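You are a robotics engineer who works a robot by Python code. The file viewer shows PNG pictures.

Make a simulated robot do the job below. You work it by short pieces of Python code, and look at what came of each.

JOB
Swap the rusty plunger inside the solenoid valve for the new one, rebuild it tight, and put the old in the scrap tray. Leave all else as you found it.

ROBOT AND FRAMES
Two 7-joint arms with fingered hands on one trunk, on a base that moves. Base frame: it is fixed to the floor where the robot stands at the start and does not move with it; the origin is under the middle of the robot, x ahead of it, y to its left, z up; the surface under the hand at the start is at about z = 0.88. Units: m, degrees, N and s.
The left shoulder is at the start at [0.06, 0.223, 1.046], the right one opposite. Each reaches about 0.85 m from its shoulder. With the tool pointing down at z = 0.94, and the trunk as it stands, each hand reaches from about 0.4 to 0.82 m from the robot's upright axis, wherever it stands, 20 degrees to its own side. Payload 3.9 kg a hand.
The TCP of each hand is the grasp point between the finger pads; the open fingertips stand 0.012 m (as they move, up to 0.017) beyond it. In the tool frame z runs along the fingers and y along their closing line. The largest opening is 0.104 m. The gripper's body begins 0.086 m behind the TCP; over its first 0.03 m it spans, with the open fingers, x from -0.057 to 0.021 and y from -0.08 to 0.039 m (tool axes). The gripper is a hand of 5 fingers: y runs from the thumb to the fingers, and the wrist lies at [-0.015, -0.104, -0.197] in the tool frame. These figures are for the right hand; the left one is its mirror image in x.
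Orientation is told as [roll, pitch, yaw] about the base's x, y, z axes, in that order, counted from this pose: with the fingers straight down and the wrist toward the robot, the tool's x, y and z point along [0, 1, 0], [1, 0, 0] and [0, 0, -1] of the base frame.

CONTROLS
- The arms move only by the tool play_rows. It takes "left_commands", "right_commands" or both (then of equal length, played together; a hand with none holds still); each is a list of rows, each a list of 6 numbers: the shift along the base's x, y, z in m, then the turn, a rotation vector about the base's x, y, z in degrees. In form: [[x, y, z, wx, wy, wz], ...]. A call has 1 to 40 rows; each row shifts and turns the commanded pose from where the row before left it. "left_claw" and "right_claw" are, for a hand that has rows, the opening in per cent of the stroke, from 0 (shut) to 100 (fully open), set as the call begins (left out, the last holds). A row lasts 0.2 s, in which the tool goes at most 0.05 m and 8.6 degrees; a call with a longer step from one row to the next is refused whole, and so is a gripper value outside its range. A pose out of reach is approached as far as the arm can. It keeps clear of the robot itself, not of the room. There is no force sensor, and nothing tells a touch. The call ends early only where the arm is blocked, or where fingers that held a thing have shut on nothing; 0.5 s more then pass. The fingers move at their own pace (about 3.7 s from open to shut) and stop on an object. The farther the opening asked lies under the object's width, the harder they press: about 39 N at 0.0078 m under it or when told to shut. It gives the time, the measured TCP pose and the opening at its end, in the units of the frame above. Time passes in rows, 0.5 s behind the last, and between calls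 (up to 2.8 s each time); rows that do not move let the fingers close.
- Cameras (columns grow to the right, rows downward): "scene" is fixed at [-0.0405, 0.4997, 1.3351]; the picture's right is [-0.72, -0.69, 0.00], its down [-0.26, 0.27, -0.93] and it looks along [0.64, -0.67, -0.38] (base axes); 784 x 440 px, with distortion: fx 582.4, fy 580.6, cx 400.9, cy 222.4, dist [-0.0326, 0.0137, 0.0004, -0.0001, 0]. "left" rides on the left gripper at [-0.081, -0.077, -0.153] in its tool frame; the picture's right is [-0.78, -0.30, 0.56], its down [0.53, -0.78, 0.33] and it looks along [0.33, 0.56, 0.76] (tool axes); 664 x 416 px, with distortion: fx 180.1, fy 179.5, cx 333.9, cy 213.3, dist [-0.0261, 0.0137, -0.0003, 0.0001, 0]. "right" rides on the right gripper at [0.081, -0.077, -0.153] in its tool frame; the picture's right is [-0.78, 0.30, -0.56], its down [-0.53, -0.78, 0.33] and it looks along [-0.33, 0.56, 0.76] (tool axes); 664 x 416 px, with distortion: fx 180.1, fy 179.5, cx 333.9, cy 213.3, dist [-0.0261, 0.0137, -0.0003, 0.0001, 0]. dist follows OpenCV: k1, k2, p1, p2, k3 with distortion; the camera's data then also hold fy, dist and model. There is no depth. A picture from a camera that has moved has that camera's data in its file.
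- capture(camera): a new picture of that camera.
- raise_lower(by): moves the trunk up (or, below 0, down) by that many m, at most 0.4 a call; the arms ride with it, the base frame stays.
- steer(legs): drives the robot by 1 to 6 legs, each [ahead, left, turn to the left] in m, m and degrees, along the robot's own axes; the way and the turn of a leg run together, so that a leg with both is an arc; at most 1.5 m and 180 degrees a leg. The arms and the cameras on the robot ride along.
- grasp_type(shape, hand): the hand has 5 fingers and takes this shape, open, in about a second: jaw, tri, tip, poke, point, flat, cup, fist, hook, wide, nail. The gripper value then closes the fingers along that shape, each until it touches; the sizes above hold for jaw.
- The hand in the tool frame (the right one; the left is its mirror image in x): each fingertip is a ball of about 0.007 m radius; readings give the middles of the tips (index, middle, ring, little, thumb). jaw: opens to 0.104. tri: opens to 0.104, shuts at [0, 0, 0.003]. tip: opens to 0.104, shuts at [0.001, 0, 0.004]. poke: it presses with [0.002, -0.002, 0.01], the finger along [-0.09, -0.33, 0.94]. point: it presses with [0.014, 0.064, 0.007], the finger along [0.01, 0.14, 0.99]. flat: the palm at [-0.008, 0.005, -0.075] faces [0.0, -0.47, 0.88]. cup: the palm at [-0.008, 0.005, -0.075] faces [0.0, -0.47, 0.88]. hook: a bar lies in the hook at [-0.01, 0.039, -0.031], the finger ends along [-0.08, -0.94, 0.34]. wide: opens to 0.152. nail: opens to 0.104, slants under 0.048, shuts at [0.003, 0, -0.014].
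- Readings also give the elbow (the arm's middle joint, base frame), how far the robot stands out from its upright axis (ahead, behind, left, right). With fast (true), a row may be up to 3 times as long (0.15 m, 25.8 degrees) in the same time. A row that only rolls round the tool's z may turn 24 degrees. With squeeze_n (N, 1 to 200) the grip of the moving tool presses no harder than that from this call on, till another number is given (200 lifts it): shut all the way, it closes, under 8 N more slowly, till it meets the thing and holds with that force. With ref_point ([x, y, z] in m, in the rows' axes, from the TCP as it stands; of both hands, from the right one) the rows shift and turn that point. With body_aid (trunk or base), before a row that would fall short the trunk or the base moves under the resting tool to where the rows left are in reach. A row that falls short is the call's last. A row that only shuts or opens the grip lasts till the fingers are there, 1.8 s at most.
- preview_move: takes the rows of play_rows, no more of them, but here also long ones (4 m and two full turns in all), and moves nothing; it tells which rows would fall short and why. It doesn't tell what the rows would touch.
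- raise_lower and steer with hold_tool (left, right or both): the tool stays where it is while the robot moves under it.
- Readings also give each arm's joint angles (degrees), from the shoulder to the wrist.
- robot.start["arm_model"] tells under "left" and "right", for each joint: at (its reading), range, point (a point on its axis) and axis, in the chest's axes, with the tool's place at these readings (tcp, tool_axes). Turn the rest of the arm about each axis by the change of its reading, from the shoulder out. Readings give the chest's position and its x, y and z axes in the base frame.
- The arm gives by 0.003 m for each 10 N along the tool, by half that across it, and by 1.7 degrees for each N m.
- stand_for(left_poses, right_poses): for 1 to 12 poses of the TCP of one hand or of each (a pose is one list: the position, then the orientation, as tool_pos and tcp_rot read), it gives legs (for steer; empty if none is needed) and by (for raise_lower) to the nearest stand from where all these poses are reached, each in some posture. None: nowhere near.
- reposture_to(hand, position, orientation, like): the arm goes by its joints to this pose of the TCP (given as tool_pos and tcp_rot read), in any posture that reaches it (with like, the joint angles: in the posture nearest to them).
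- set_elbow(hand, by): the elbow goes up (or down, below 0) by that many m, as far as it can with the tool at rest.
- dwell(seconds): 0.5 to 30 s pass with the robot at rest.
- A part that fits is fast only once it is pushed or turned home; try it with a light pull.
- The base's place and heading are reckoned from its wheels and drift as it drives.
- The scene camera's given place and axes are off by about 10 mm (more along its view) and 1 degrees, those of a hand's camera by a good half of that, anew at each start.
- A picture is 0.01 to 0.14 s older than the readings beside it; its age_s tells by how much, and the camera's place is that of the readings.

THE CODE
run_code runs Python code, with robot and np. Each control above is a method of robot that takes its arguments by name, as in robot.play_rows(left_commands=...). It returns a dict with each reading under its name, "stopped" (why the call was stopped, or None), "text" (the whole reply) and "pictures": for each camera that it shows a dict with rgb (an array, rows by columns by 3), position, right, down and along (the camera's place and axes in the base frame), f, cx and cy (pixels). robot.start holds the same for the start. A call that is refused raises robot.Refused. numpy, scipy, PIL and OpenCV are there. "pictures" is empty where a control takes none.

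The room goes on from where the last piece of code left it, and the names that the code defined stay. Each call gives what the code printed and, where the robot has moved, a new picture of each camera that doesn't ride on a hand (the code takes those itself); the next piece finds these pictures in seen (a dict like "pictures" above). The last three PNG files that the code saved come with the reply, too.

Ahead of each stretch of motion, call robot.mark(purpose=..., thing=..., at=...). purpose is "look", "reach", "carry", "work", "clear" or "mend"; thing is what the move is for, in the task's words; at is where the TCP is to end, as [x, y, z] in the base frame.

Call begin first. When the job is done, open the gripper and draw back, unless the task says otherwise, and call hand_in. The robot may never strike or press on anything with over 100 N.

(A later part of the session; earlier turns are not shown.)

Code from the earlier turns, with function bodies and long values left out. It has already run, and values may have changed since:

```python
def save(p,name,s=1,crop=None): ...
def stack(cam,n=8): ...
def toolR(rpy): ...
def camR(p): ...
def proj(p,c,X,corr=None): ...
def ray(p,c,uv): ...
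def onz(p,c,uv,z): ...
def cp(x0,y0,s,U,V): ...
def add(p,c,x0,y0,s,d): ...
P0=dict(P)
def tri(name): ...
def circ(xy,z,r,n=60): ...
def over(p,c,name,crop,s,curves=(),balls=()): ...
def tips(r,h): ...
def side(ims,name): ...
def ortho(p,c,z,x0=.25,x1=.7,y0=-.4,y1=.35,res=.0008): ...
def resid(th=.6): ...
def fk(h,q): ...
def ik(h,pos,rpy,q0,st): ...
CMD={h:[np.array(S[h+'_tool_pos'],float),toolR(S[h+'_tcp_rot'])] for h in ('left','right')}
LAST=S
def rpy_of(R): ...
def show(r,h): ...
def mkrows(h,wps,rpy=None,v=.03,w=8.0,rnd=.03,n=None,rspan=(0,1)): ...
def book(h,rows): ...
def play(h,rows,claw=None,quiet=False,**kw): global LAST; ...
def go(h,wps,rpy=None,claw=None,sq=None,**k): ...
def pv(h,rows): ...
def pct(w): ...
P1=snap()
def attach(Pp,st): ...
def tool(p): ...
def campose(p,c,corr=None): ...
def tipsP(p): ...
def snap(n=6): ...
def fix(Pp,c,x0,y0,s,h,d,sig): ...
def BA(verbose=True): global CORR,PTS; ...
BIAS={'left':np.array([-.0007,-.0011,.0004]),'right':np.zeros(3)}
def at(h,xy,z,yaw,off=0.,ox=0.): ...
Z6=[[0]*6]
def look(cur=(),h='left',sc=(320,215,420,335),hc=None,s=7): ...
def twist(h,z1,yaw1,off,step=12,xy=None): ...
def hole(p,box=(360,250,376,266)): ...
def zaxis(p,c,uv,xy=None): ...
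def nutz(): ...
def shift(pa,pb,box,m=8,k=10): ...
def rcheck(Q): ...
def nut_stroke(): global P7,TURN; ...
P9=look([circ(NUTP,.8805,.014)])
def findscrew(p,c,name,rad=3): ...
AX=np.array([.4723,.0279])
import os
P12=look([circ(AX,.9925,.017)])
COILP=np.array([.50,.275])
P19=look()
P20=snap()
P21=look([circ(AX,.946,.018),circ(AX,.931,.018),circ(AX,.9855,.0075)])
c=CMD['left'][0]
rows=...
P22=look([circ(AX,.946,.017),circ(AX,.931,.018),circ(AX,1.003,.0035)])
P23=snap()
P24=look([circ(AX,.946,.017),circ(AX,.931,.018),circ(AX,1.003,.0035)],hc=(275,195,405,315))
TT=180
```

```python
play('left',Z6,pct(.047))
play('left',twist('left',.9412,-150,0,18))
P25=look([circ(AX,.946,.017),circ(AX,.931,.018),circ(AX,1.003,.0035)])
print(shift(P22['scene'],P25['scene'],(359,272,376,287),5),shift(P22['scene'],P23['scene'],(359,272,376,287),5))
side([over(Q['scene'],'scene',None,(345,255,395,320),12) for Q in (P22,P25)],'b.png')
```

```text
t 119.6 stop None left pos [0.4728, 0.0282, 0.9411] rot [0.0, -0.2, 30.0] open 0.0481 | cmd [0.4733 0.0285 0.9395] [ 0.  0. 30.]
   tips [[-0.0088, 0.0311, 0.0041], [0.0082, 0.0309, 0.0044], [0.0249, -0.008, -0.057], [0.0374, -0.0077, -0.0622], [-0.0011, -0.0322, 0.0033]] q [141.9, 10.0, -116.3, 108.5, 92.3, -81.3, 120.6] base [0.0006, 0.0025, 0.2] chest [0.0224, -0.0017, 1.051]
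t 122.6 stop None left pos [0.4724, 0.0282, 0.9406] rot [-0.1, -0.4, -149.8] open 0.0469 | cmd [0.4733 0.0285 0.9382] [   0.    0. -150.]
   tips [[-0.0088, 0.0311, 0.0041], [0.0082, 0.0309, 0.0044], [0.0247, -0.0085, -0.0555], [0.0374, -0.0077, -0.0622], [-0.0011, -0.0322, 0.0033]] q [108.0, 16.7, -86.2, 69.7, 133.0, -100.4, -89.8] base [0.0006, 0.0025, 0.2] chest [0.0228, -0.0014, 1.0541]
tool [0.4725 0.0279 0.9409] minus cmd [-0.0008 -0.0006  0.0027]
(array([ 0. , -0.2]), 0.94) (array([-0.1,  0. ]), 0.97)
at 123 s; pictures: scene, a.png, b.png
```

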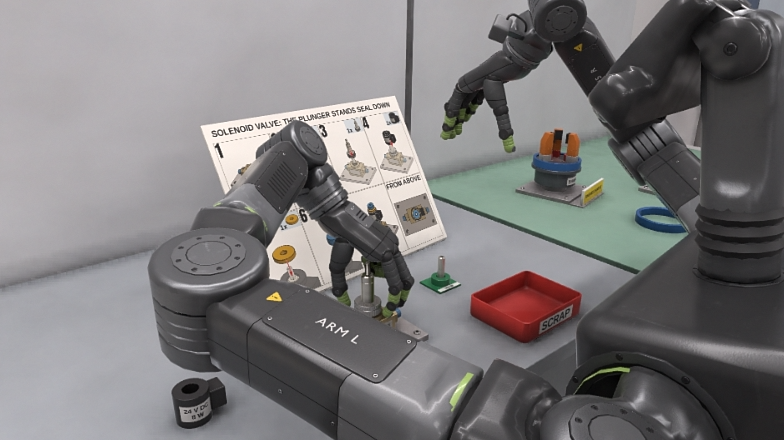

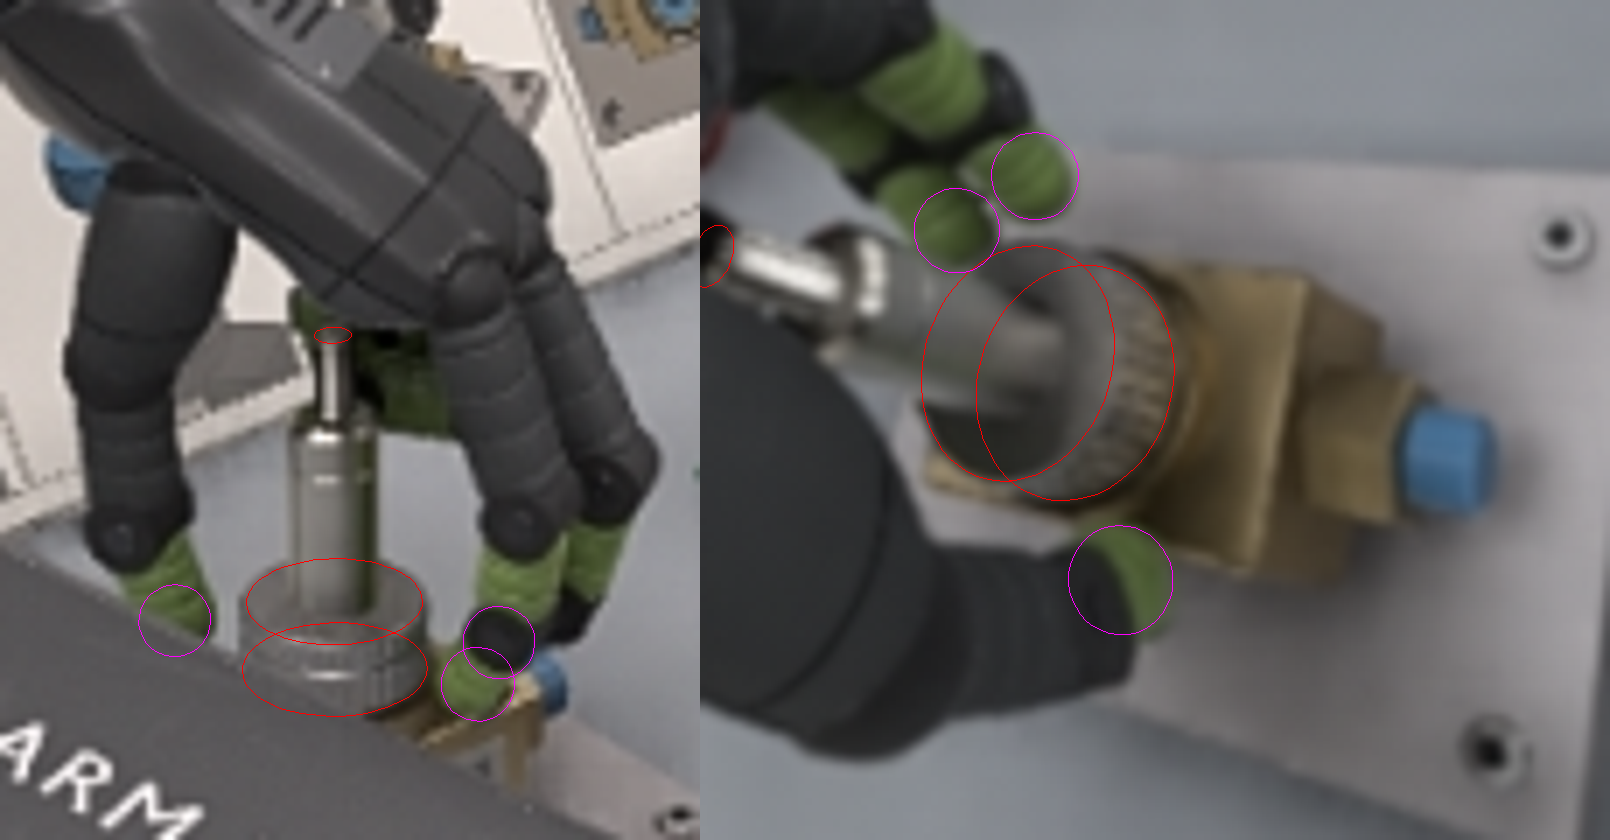

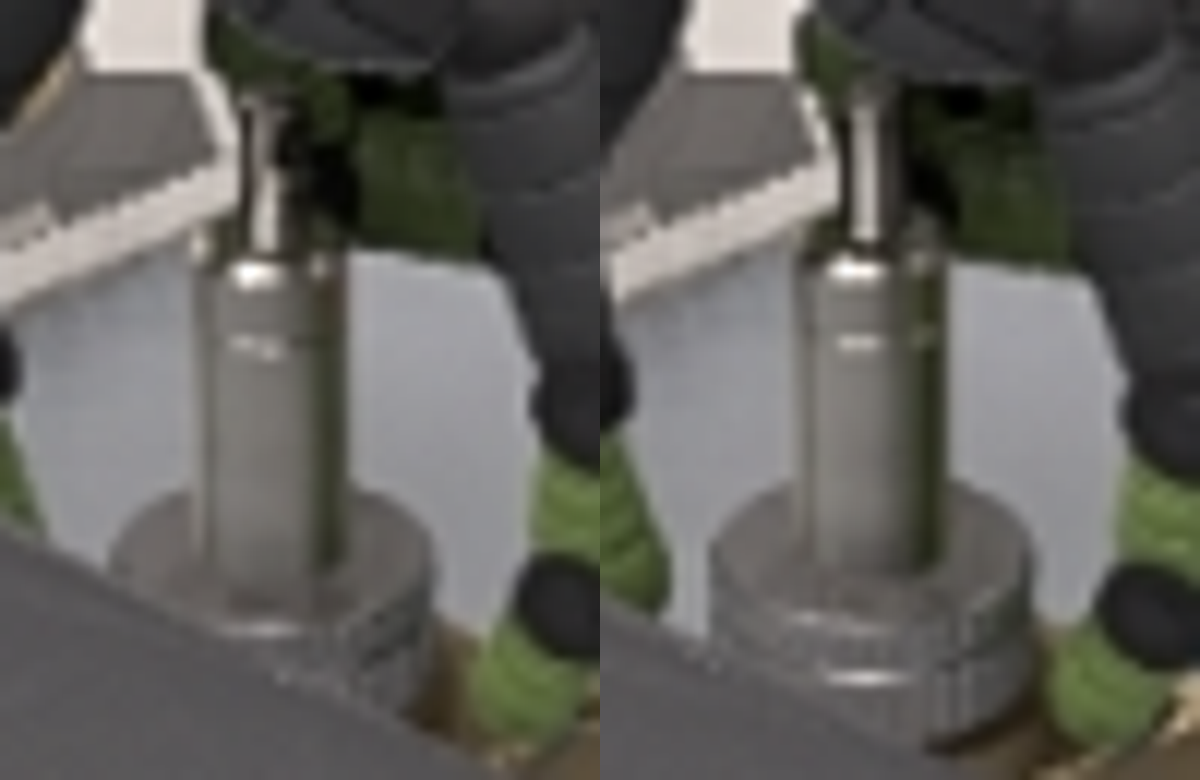

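```python
def tubez(Q): return shift(P25['scene'],Q['scene'],(359,272,376,287),5),shift(P25['scene'],Q['scene'],(355,296,382,309),5)
def tube_turn():
    global TT,PG,PE
    zg=CMD['left'][0][2]+BIAS['left'][2]
    play('left',Z6,0,squeeze_n=25); PG=snap(3)
    play('left',twist('left',zg+.0042,30,0,14)); TT+=180
    PE=look([circ(AX,.946,.018),circ(AX,.931,.018)],hc=(275,195,405,315)); print(TT,'rise',tool(PE['left'])[0]-tool(PG['left'])[0])
def tube_back():
    play('left',Z6,pct(.047),quiet=True)
    play('left',twist('left',.9418+TT/360*.0014,-150,0,18),quiet=True)
    Q={'scene':stack('scene',2)}; print('height at',TT,tubez(Q))
tube_turn()
```

```text
t 124.1 stop None left pos [0.4726, 0.0283, 0.9406] rot [-0.1, -0.5, -149.6] open 0.0273 | cmd [0.4733 0.0285 0.9382] [   0.    0. -150.]
   tips [[-0.0093, 0.0203, 0.0038], [0.0084, 0.0224, 0.0044], [0.0243, -0.0077, -0.0604], [0.0366, -0.0083, -0.0659], [0.0006, -0.0223, 0.0025]] q [108.0, 16.7, -86.2, 69.6, 133.1, -100.3, -89.7] base [0.0006, 0.0025, 0.2] chest [0.0228, -0.0014, 1.0541]
t 127.4 stop None left pos [0.4708, 0.0282, 0.9419] rot [-0.4, 0.1, 30.3] open 0.0251 | cmd [0.4733 0.0285 0.9424] [ 0.  0. 30.]
   tips [[-0.0078, 0.0204, 0.0036], [0.0095, 0.0197, 0.004], [0.0248, -0.0045, -0.0665], [0.0369, -0.0048, -0.0705], [0.0006, -0.0223, 0.0025]] q [141.0, 10.4, -115.4, 108.6, 92.0, -82.2, 121.2] base [0.0006, 0.0026, 0.2] chest [0.0224, -0.0013, 1.054]
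tool [0.4718 0.0278 0.9417] minus cmd [-0.0015 -0.0007 -0.0007]
360 rise [-0.0008 -0.0004  0.0007]
at 127 s; pictures: scene, a.png
```

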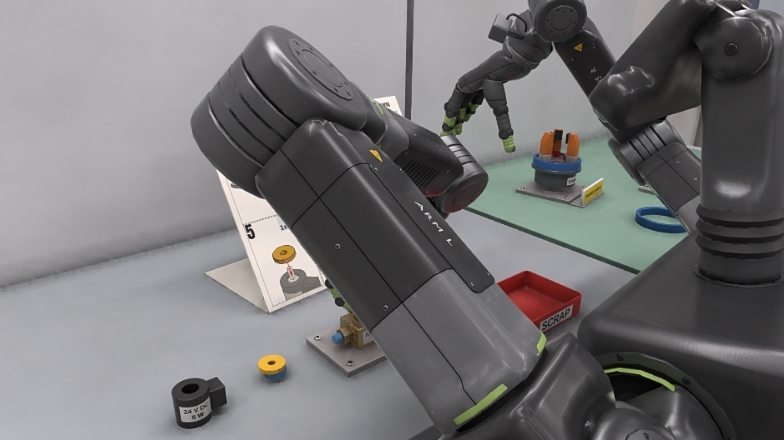

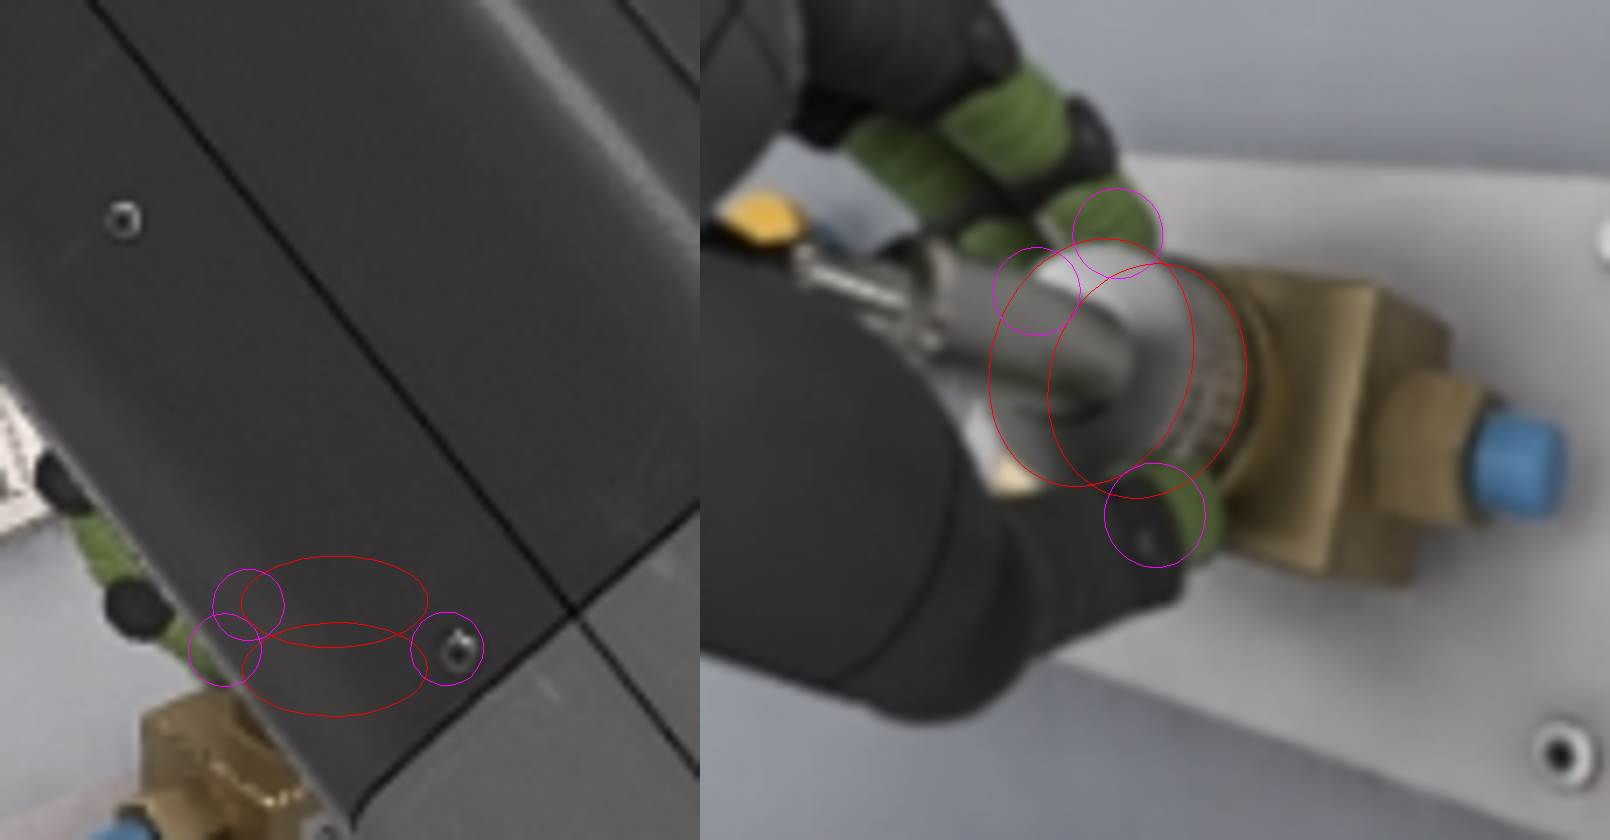

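```python
for i in range(3):
    tube_back(); tube_turn()
    if (tool(PE['left'])[0]-CMD['left'][0])[2]>.0011: break
```

```text
height at 360 ((array([ 0. , -0.4]), 0.96), (array([ 0. , -0.3]), 0.96))
t 133.4 stop None left pos [0.4731, 0.0267, 0.9426] rot [-0.2, 0.1, -149.7] open 0.0264 | cmd [0.4733 0.0285 0.9402] [   0.    0. -150.]
   tips [[-0.0089, 0.0208, 0.0045], [0.0091, 0.0202, 0.004], [0.0247, -0.006, -0.0611], [0.0355, -0.008, -0.0677], [-0.0001, -0.0212, 0.0034]] q [107.9, 16.5, -85.4, 69.6, 132.3, -100.8, -89.2] base [0.0006, 0.0025, 0.2] chest [0.0224, -0.0018, 1.0517]
t 136.6 stop None left pos [0.471, 0.0279, 0.9421] rot [0.1, -0.3, 29.9] open 0.0239 | cmd [0.4733 0.0285 0.9444] [ 0.  0. 30.]
   tips [[-0.0091, 0.0203, 0.0047], [0.0087, 0.0199, 0.0039], [0.0249, -0.0027, -0.0646], [0.0374, -0.0058, -0.0722], [0.0007, -0.0222, 0.0043]] q [142.7, 9.6, -116.9, 108.7, 93.0, -80.7, 120.7] base [0.0006, 0.0025, 0.2] chest [0.0227, -0.0026, 1.0532]
tool [0.4717 0.0282 0.9433] minus cmd [-0.0016 -0.0003 -0.0011]
540 rise [-0.0016  0.0009  0.0011]
height at 540 ((array([ 0.1, -0.8]), 0.92), (array([ 0.1, -0.9]), 0.93))
t 142.9 stop None left pos [0.4729, 0.0275, 0.9428] rot [-0.2, 0.1, -149.7] open 0.0285 | cmd [0.4733 0.0285 0.9409] [   0.    0. -150.]
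   tips [[-0.0088, 0.022, 0.0037], [0.0091, 0.02, 0.0032], [0.0252, -0.0073, -0.0613], [0.0356, -0.007, -0.0669], [0.0005, -0.0207, 0.0014]] q [108.9, 16.5, -86.4, 69.6, 133.3, -100.4, -89.4] base [0.0006, 0.0025, 0.2] chest [0.024, 0.0002, 1.0506]
t 146.1 stop None left pos [0.4715, 0.0292, 0.9434] rot [-0.1, -0.2, 30.2] open 0.0246 | cmd [0.4733 0.0285 0.9451] [ 0.  0. 30.]
   tips [[-0.0092, 0.0205, 0.004], [0.008, 0.0199, 0.0038], [0.0238, -0.0054, -0.0648], [0.0373, -0.0053, -0.0705], [0.0005, -0.021, 0.0035]] q [142.3, 10.0, -116.3, 108.7, 92.8, -81.3, 120.8] base [0.0005, 0.0025, 0.2] chest [0.0217, -0.0013, 1.0526]
tool [0.4722 0.0288 0.944 ] minus cmd [-0.0011  0.0003 -0.0011]
720 rise [-0.0012  0.002   0.0006]
height at 720 ((array([ 0. , -1.1]), 0.94), (array([ 0. , -1.2]), 0.93))
t 152.2 stop None left pos [0.4729, 0.0269, 0.9436] rot [-0.1, -0.3, -149.5] open 0.0253 | cmd [0.4733 0.0285 0.9416] [   0.    0. -150.]
   tips [[-0.0088, 0.0201, 0.0038], [0.0087, 0.0198, 0.0038], [0.0241, -0.0076, -0.0612], [0.0364, -0.0079, -0.0666], [-0.0005, -0.0226, 0.0031]] q [108.9, 16.6, -86.8, 69.6, 133.8, -100.2, -89.6] base [0.0006, 0.0025, 0.2] chest [0.0224, -0.0004, 1.0514]
t 155.5 stop None left pos [0.4723, 0.0288, 0.9458] rot [0.0, -0.1, 30.4] open 0.0223 | cmd [0.4733 0.0285 0.9458] [ 0.  0. 30.]
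   tips [[-0.0094, 0.019, 0.0043], [0.0087, 0.0198, 0.0038], [0.025, -0.0052, -0.0641], [0.037, -0.0058, -0.0695], [0.0012, -0.0229, 0.0031]] q [142.0, 10.2, -115.6, 108.4, 92.7, -82.3, 120.6] base [0.0006, 0.0025, 0.2] chest [0.0226, -0.0005, 1.0511]
tool [0.473  0.0282 0.9452] minus cmd [-0.0003 -0.0003 -0.0006]
900 rise [0.0005 0.0005 0.0016]
at 156 s; pictures: scene, a.png
```

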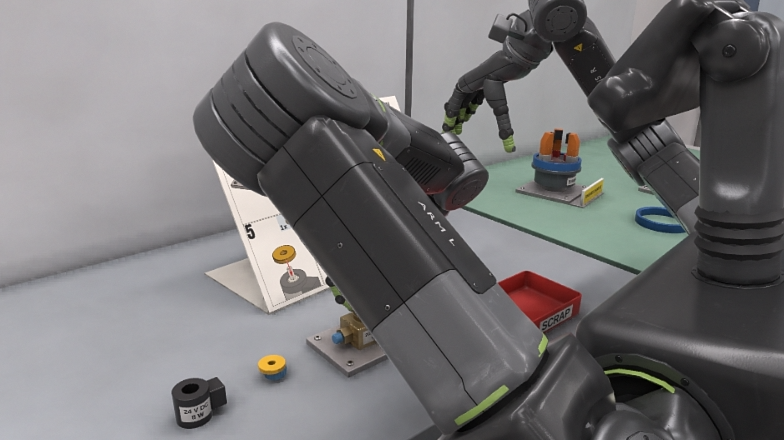

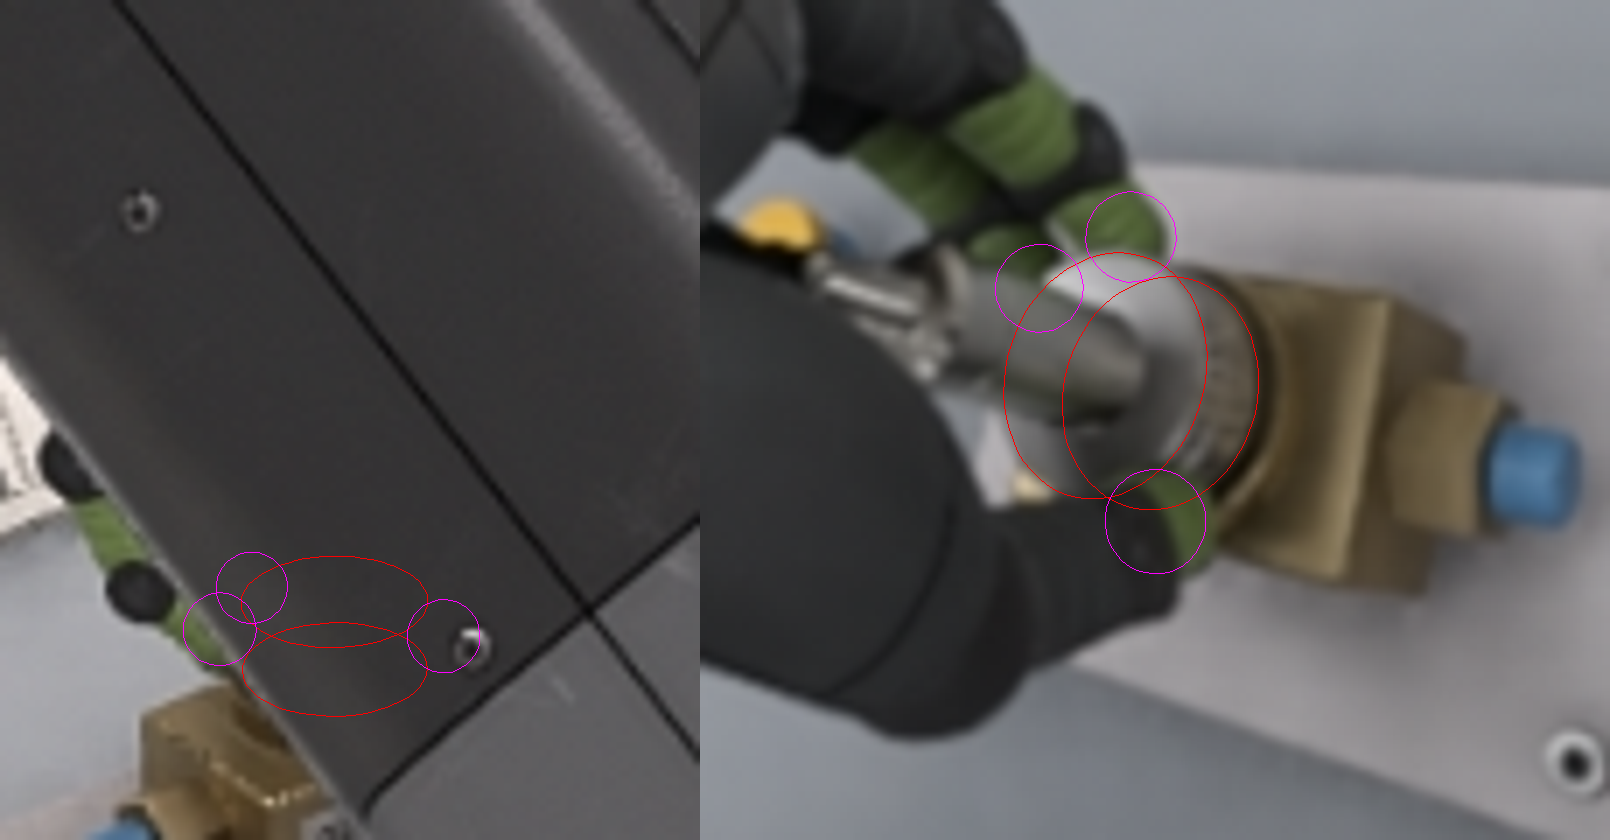

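```python
for i in range(2):
    tube_back(); tube_turn()
    if (tool(PE['left'])[0]-CMD['left'][0])[2]>.0008: break
```

```text
height at 900 ((array([ 0. , -1.4]), 0.93), (array([ 0. , -1.7]), 0.9))
t 161.7 stop None left pos [0.472, 0.0286, 0.9431] rot [0.0, -0.4, -149.4] open 0.0264 | cmd [0.4733 0.0285 0.9423] [   0.    0. -150.]
   tips [[-0.0086, 0.0207, 0.0032], [0.0084, 0.0208, 0.0031], [0.0258, -0.0079, -0.0599], [0.0361, -0.0082, -0.0673], [0.0003, -0.0209, 0.0031]] q [108.6, 16.9, -86.7, 69.8, 133.6, -100.0, -89.6] base [0.0006, 0.0025, 0.2] chest [0.0224, -0.0005, 1.0531]
t 164.9 stop None left pos [0.4724, 0.0276, 0.9447] rot [-0.4, 0.1, 30.3] open 0.0242 | cmd [0.4733 0.0285 0.9465] [ 0.  0. 30.]
   tips [[-0.0096, 0.0198, 0.0039], [0.0101, 0.0201, 0.004], [0.0255, -0.004, -0.0659], [0.0371, -0.0053, -0.0699], [0.0022, -0.0212, 0.0032]] q [143.5, 9.7, -117.0, 108.5, 93.9, -80.2, 120.5] base [0.0006, 0.0025, 0.2] chest [0.0232, -0.0021, 1.0509]
tool [0.4728 0.0276 0.9449] minus cmd [-0.0005 -0.0009 -0.0016]
1080 rise [ 0.0004 -0.0008  0.0011]
height at 1080 ((array([ 0. , -1.7]), 0.93), (array([ 0. , -1.9]), 0.91))
t 171.0 stop None left pos [0.4726, 0.0273, 0.9452] rot [-0.1, -0.5, -149.4] open 0.027 | cmd [0.4733 0.0285 0.943 ] [   0.    0. -150.]
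   tips [[-0.0101, 0.0204, 0.0036], [0.0088, 0.0206, 0.0033], [0.0254, -0.0067, -0.0608], [0.0358, -0.0079, -0.0658], [-0.0003, -0.0233, 0.0027]] q [109.3, 16.8, -87.2, 69.8, 134.2, -99.9, -89.6] base [0.0006, 0.0025, 0.2] chest [0.0223, -0.0002, 1.0514]
t 174.3 stop None left pos [0.4726, 0.0283, 0.9482] rot [-0.2, -0.2, 30.7] open 0.0239 | cmd [0.4733 0.0285 0.9472] [ 0.  0. 30.]
   tips [[-0.0099, 0.0202, 0.004], [0.0101, 0.0206, 0.0035], [0.0243, -0.0038, -0.0658], [0.0373, -0.0062, -0.0703], [0.0012, -0.0217, 0.003]] q [143.2, 9.8, -116.3, 108.1, 93.8, -81.5, 120.4] base [0.0006, 0.0025, 0.2] chest [0.0234, -0.0003, 1.0504]
tool [0.4734 0.0282 0.9489] minus cmd [ 0.0001 -0.0003  0.0017]
1260 rise [0.0009 0.0005 0.0035]
at 174 s; pictures: scene, a.png
```

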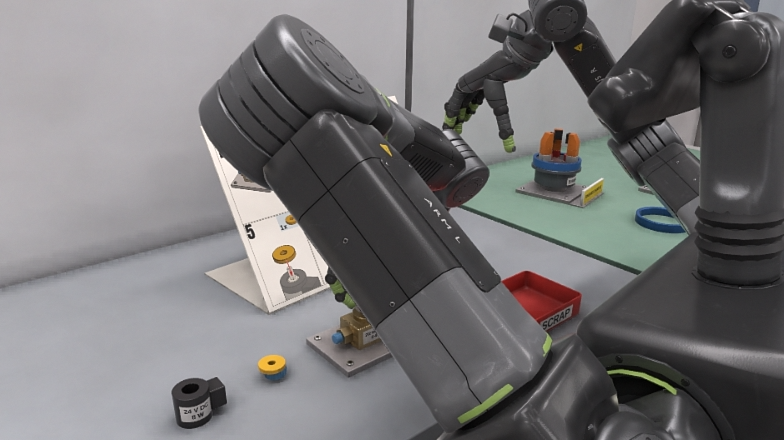

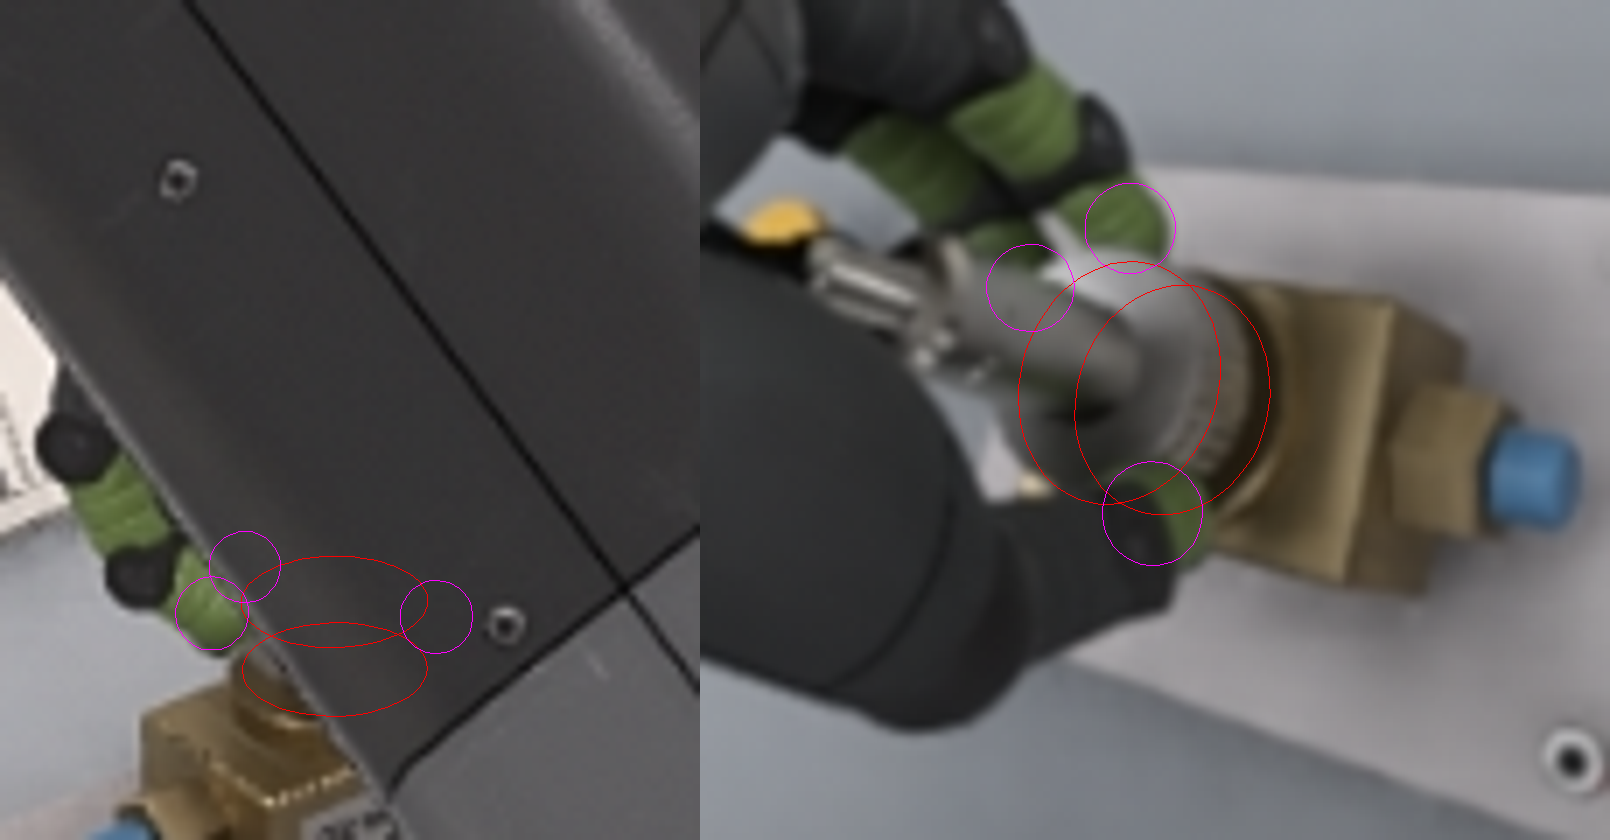

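```python
PT0=PE
robot.mark(purpose='carry',thing='core tube: lift it off the plunger',at=[AX[0],AX[1],1.018])
play('left',[[0,0,.003,0,0,0],[0,0,.005,0,0,0]])
assert LAST['left_tool_pos'][2]>.954
go('left',[CMD['left'][0]+[0,0,.06]],v=.012)
P26=look([circ(AX,.930,.0195)],hc=(275,195,425,315)); 
save(P26['right'],'b.png',5,(0,100,200,280))
```

```text
t 175.2 stop None left pos [0.4734, 0.027, 0.956] rot [-0.1, -0.1, 30.6] open 0.0239 | cmd [0.4733 0.0285 0.9552] [ 0.  0. 30.]
   tips [[-0.0099, 0.0202, 0.004], [0.009, 0.02, 0.0042], [0.0243, -0.0038, -0.0658], [0.0373, -0.0062, -0.0703], [-0.0004, -0.022, 0.0029]] q [143.7, 10.0, -115.6, 107.3, 94.6, -82.1, 119.1] base [0.0006, 0.0025, 0.2] chest [0.0237, -0.0002, 1.0504]
t 177.0 stop None left pos [0.4737, 0.0283, 1.0165] rot [-0.1, -0.1, 30.6] open 0.0239 | cmd [0.4733 0.0285 1.0152] [ 0.  0. 30.]
   tips [[-0.0099, 0.0202, 0.004], [0.009, 0.02, 0.0042], [0.0243, -0.0038, -0.0658], [0.0373, -0.0062, -0.0703], [-0.0004, -0.022, 0.0029]] q [147.6, 12.0, -111.3, 102.7, 99.2, -87.2, 111.6] base [0.0006, 0.0025, 0.2] chest [0.0237, -0.0002, 1.0504]
tool [0.474  0.0284 1.0173] minus cmd [ 0.0007 -0.0001  0.0021]
at 177 s; pictures: scene, a.png, b.png
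```

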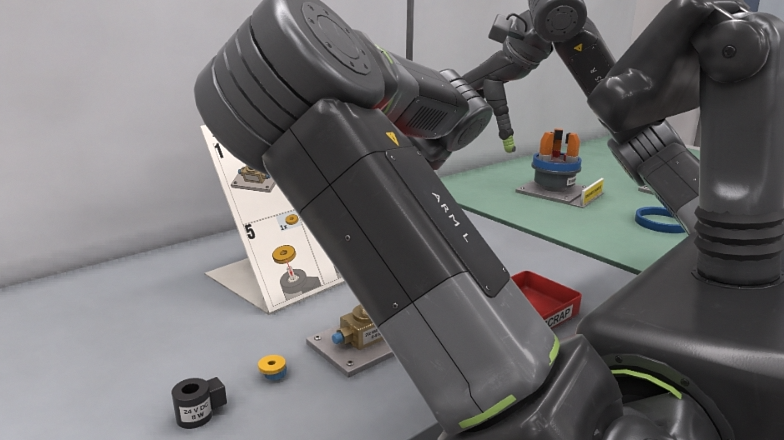

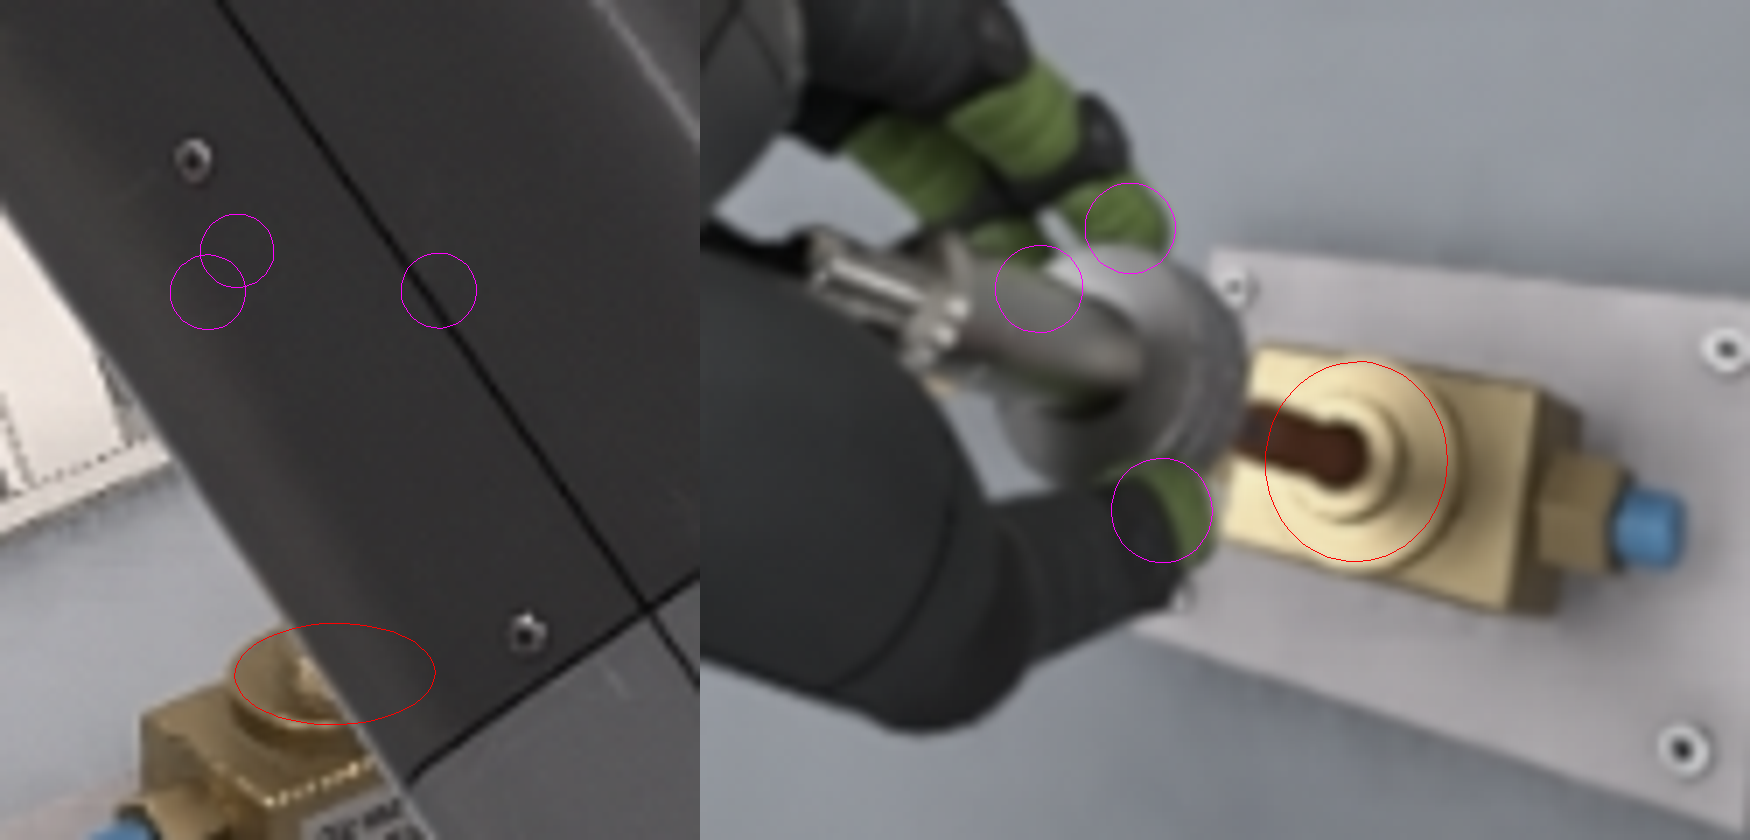

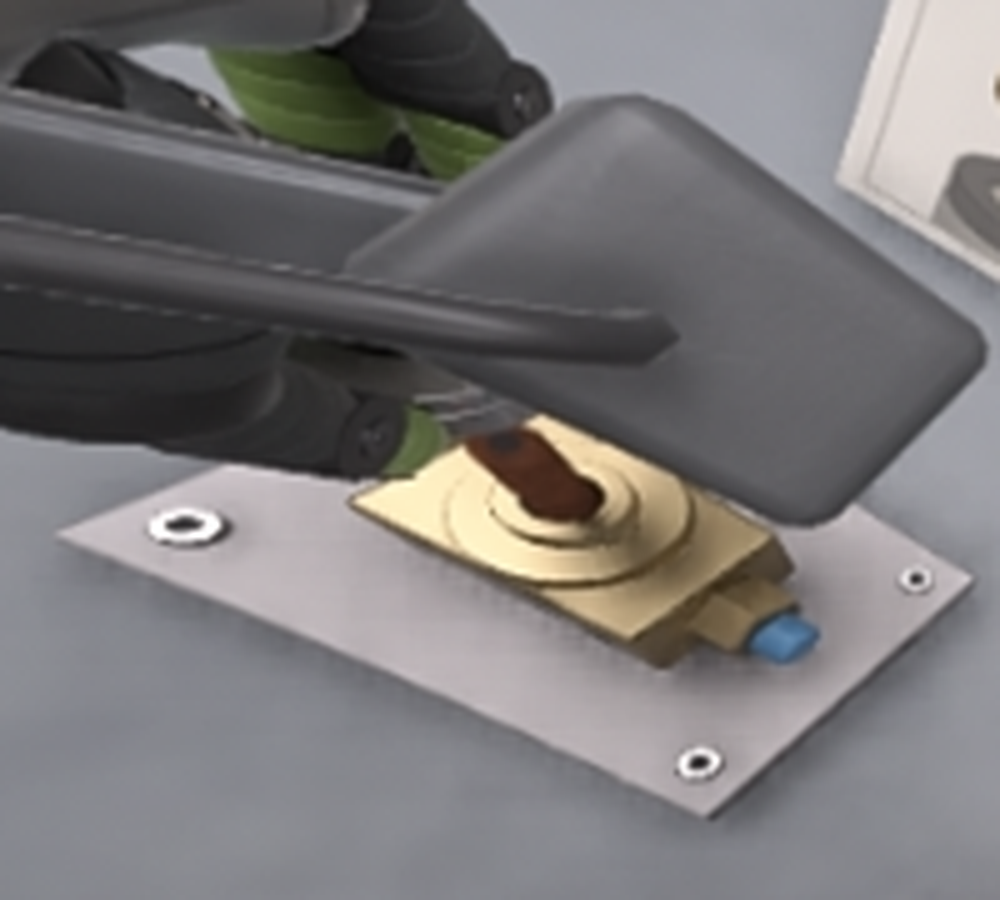

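```python
TUBEP=np.array([.41,.19]); BIAS['left']=np.array([-.0005,-.0004,.0024])
c=CMD['left'][0]
rows=mkrows('left',[at('left',TUBEP,1.015,-30),at('left',TUBEP,.9025,-30)],[0,0,-30],v=.024,rnd=.06,rspan=(0,.75)); rows=np.r_[rows,[[0,0,-.006,0,0,0],[0,0,-.004,0,0,0]]]; pv('left',rows)
d=np.array([.512,-.177,.925])-at('left',TUBEP,.8925,-30)
pv('left',[rows.sum(0),[0,0,.12,0,0,0],[d[0],d[1],0,0,0,-60],[0,0,d[2]-.12,0,0,0]])
CMD['right'][0]=np.mean([tool(Q['right'])[0] for Q in (P0,P1,P9,P12,P19,P22,P26)],0); print(CMD['right'][0])
c=CMD['right'][0]; a=np.r_[AX,1.02]
pv('right',[list(a-c)+[0,0,45],[0,0,-.06,0,0,0],[0,0,.06,0,0,0],list(np.array([.42,-.31,1.02])-a)+[0,0,-15],[-.05,.11,-.08,0,0,0]])
robot.mark(purpose='carry',thing='core tube: stand it on the table',at=[.41,.19,.892])
play('left',rows)
P27=look(hc=(275,195,405,315)); print('in hand',shift(P26['left'],P27['left'],(292,226,340,256)))
save(P27['left'],'b.png',2)
```

```text
every row is in reach
every row is in reach
[ 0.4873 -0.2186  1.1264]
right hand would fall short: row 1, 2, 3 (row 1: the arm would meet the other arm; short by 0.044 m and 7.0 degrees; another posture of the arm reaches the last pose; with body_aid the robot looks for a place from which the rows are in reach)
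t 181.1 stop None left pos [0.4095, 0.1911, 0.8925] rot [-0.3, -0.3, -29.4] open 0.0226 | cmd [0.4105 0.1904 0.8901] [  0.   0. -30.]
   tips [[-0.0087, 0.0194, 0.0047], [0.009, 0.02, 0.0042], [0.0243, -0.0038, -0.0658], [0.0373, -0.0062, -0.0703], [0.001, -0.0222, 0.0031]] q [135.6, 68.1, -118.8, 136.7, 76.9, -54.9, 44.6] base [0.0006, 0.0025, 0.2] chest [0.0224, -0.0002, 1.0513]
tool [0.41   0.1905 0.8922] minus cmd [-0.0005  0.0001  0.0021]
in hand (array([ 1. , -0.3]), 0.52)
at 181 s; pictures: scene, a.png, b.png
```

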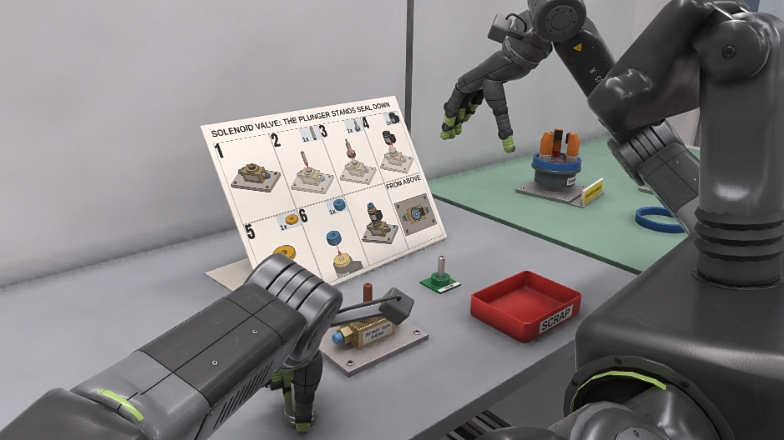

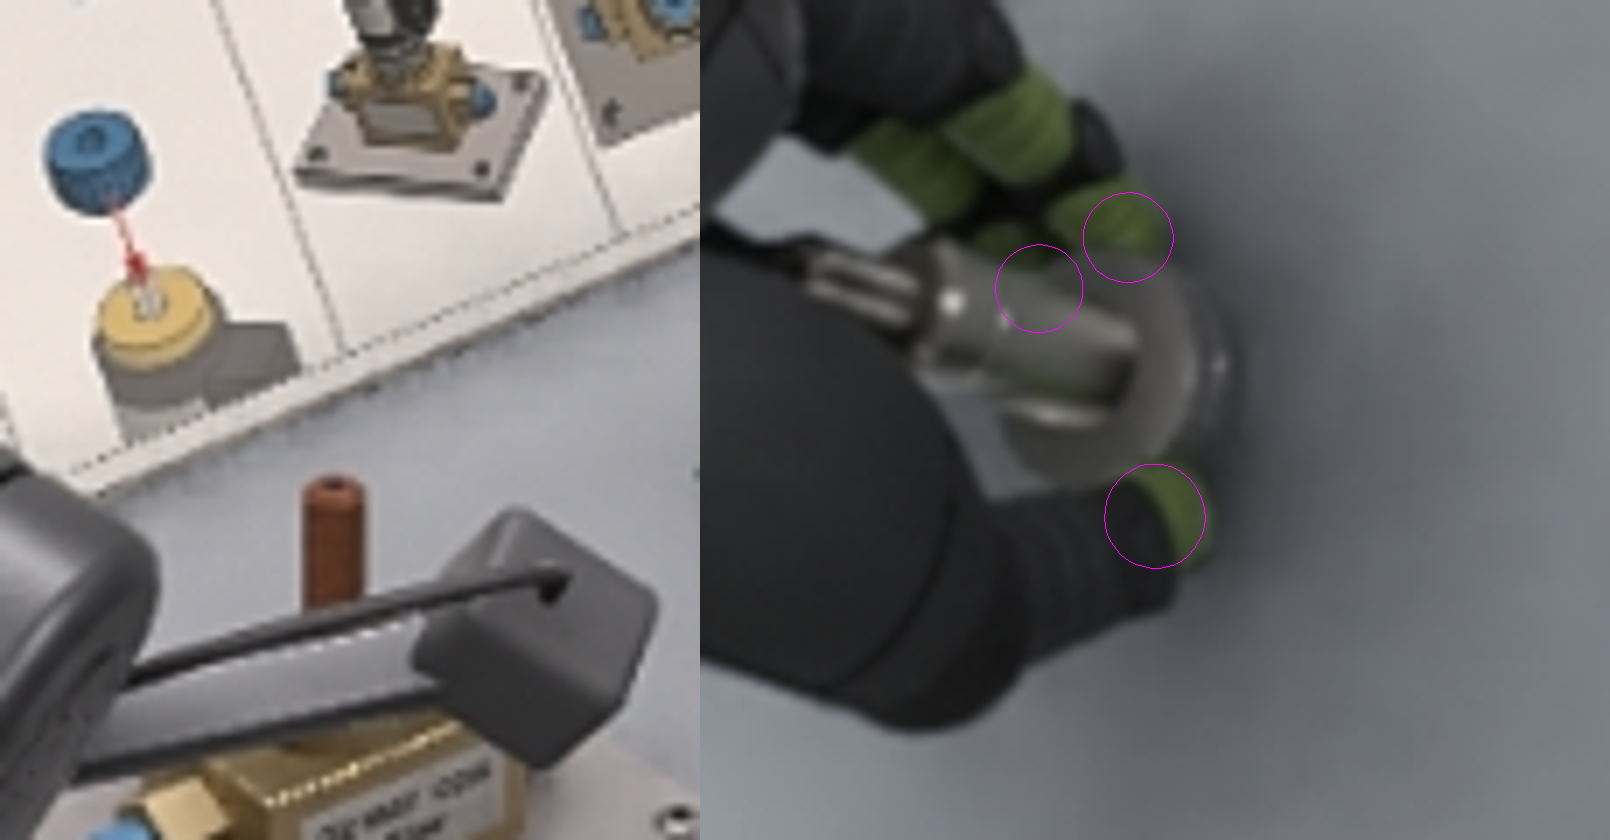

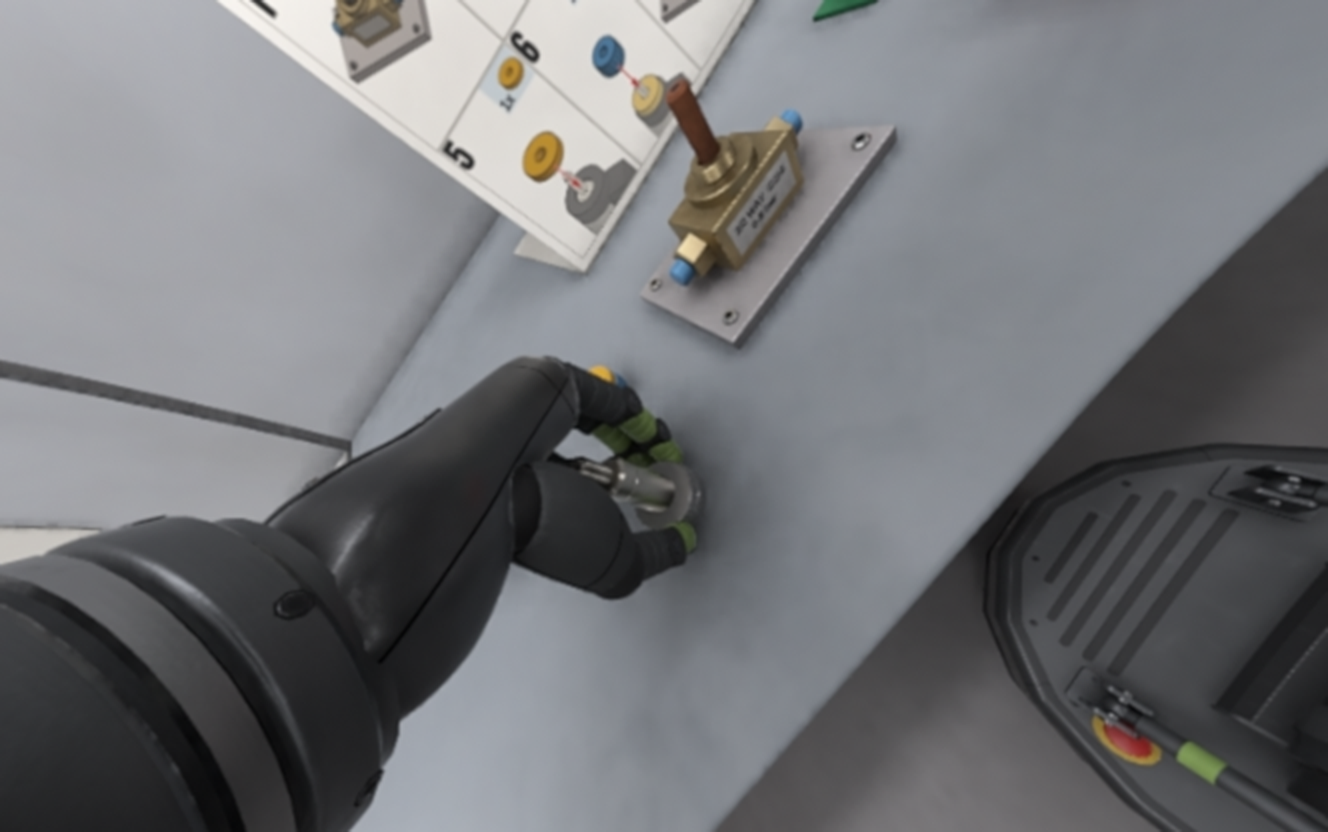

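```python
robot.mark(purpose='clear',thing='core tube',at=[.41,.19,.892])
play('left',Z6,pct(.05)); TUBECMD=CMD['left'][0].copy()
P28=look(hc=(275,195,405,315)); os.replace('a.png','a0.png')
top=zaxis(P28['scene'],'scene',cp(320,215,7,333,484)); print(top)
cur=[circ(AX,z,r) for z,r in [(top[2],.0057),(.938,.007),(.938,.011),(.930,.011),(.930,.0195)]]
side([over(P28['left'],'left',None,(320,25,400,115),8,cur),over(P28['right'],'right',None,(75,170,165,230),9,cur)],'a.png')
pl=PTS['pl']; cur=[circ(pl,z,r) for z,r in [(pl[2],.0057),(.895,.008),(.895,.015),(.8835,.015)]]
side([over(P28['scene'],'scene',None,(415,248,465,298),14,cur),over(P28['right'],'right',None,(238,228,283,273),14,cur)],'b.png')
c=CMD['right'][0]; a=np.r_[AX,1.02]
pv('right',[list(a-c)+[0,0,45],[0,0,-.06,0,0,0],[0,0,.06,0,0,0],list(np.array([.42,-.31,1.02])-a)+[0,0,-15],[-.05,.11,-.10,0,0,0]])
```

```text
t 182.9 stop None left pos [0.4094, 0.1911, 0.8915] rot [-0.3, -0.2, -29.4] open 0.0482 | cmd [0.4105 0.1904 0.8901] [  0.   0. -30.]
   tips [[-0.0088, 0.0315, 0.0032], [0.0083, 0.0315, 0.0025], [0.0255, -0.0069, -0.0561], [0.0359, -0.0077, -0.062], [0.0002, -0.0289, 0.0034]] q [135.5, 67.9, -118.8, 136.6, 76.8, -54.9, 44.7] base [0.0006, 0.0025, 0.2] chest [0.0221, -0.0003, 1.0513]
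tool [0.4097 0.1904 0.8921] minus cmd [-0.0008  0.      0.002 ]
[0.4724 0.028  0.9715]
every row is in reach
at 183 s; pictures: scene, a0.png, a.png, b.png
```

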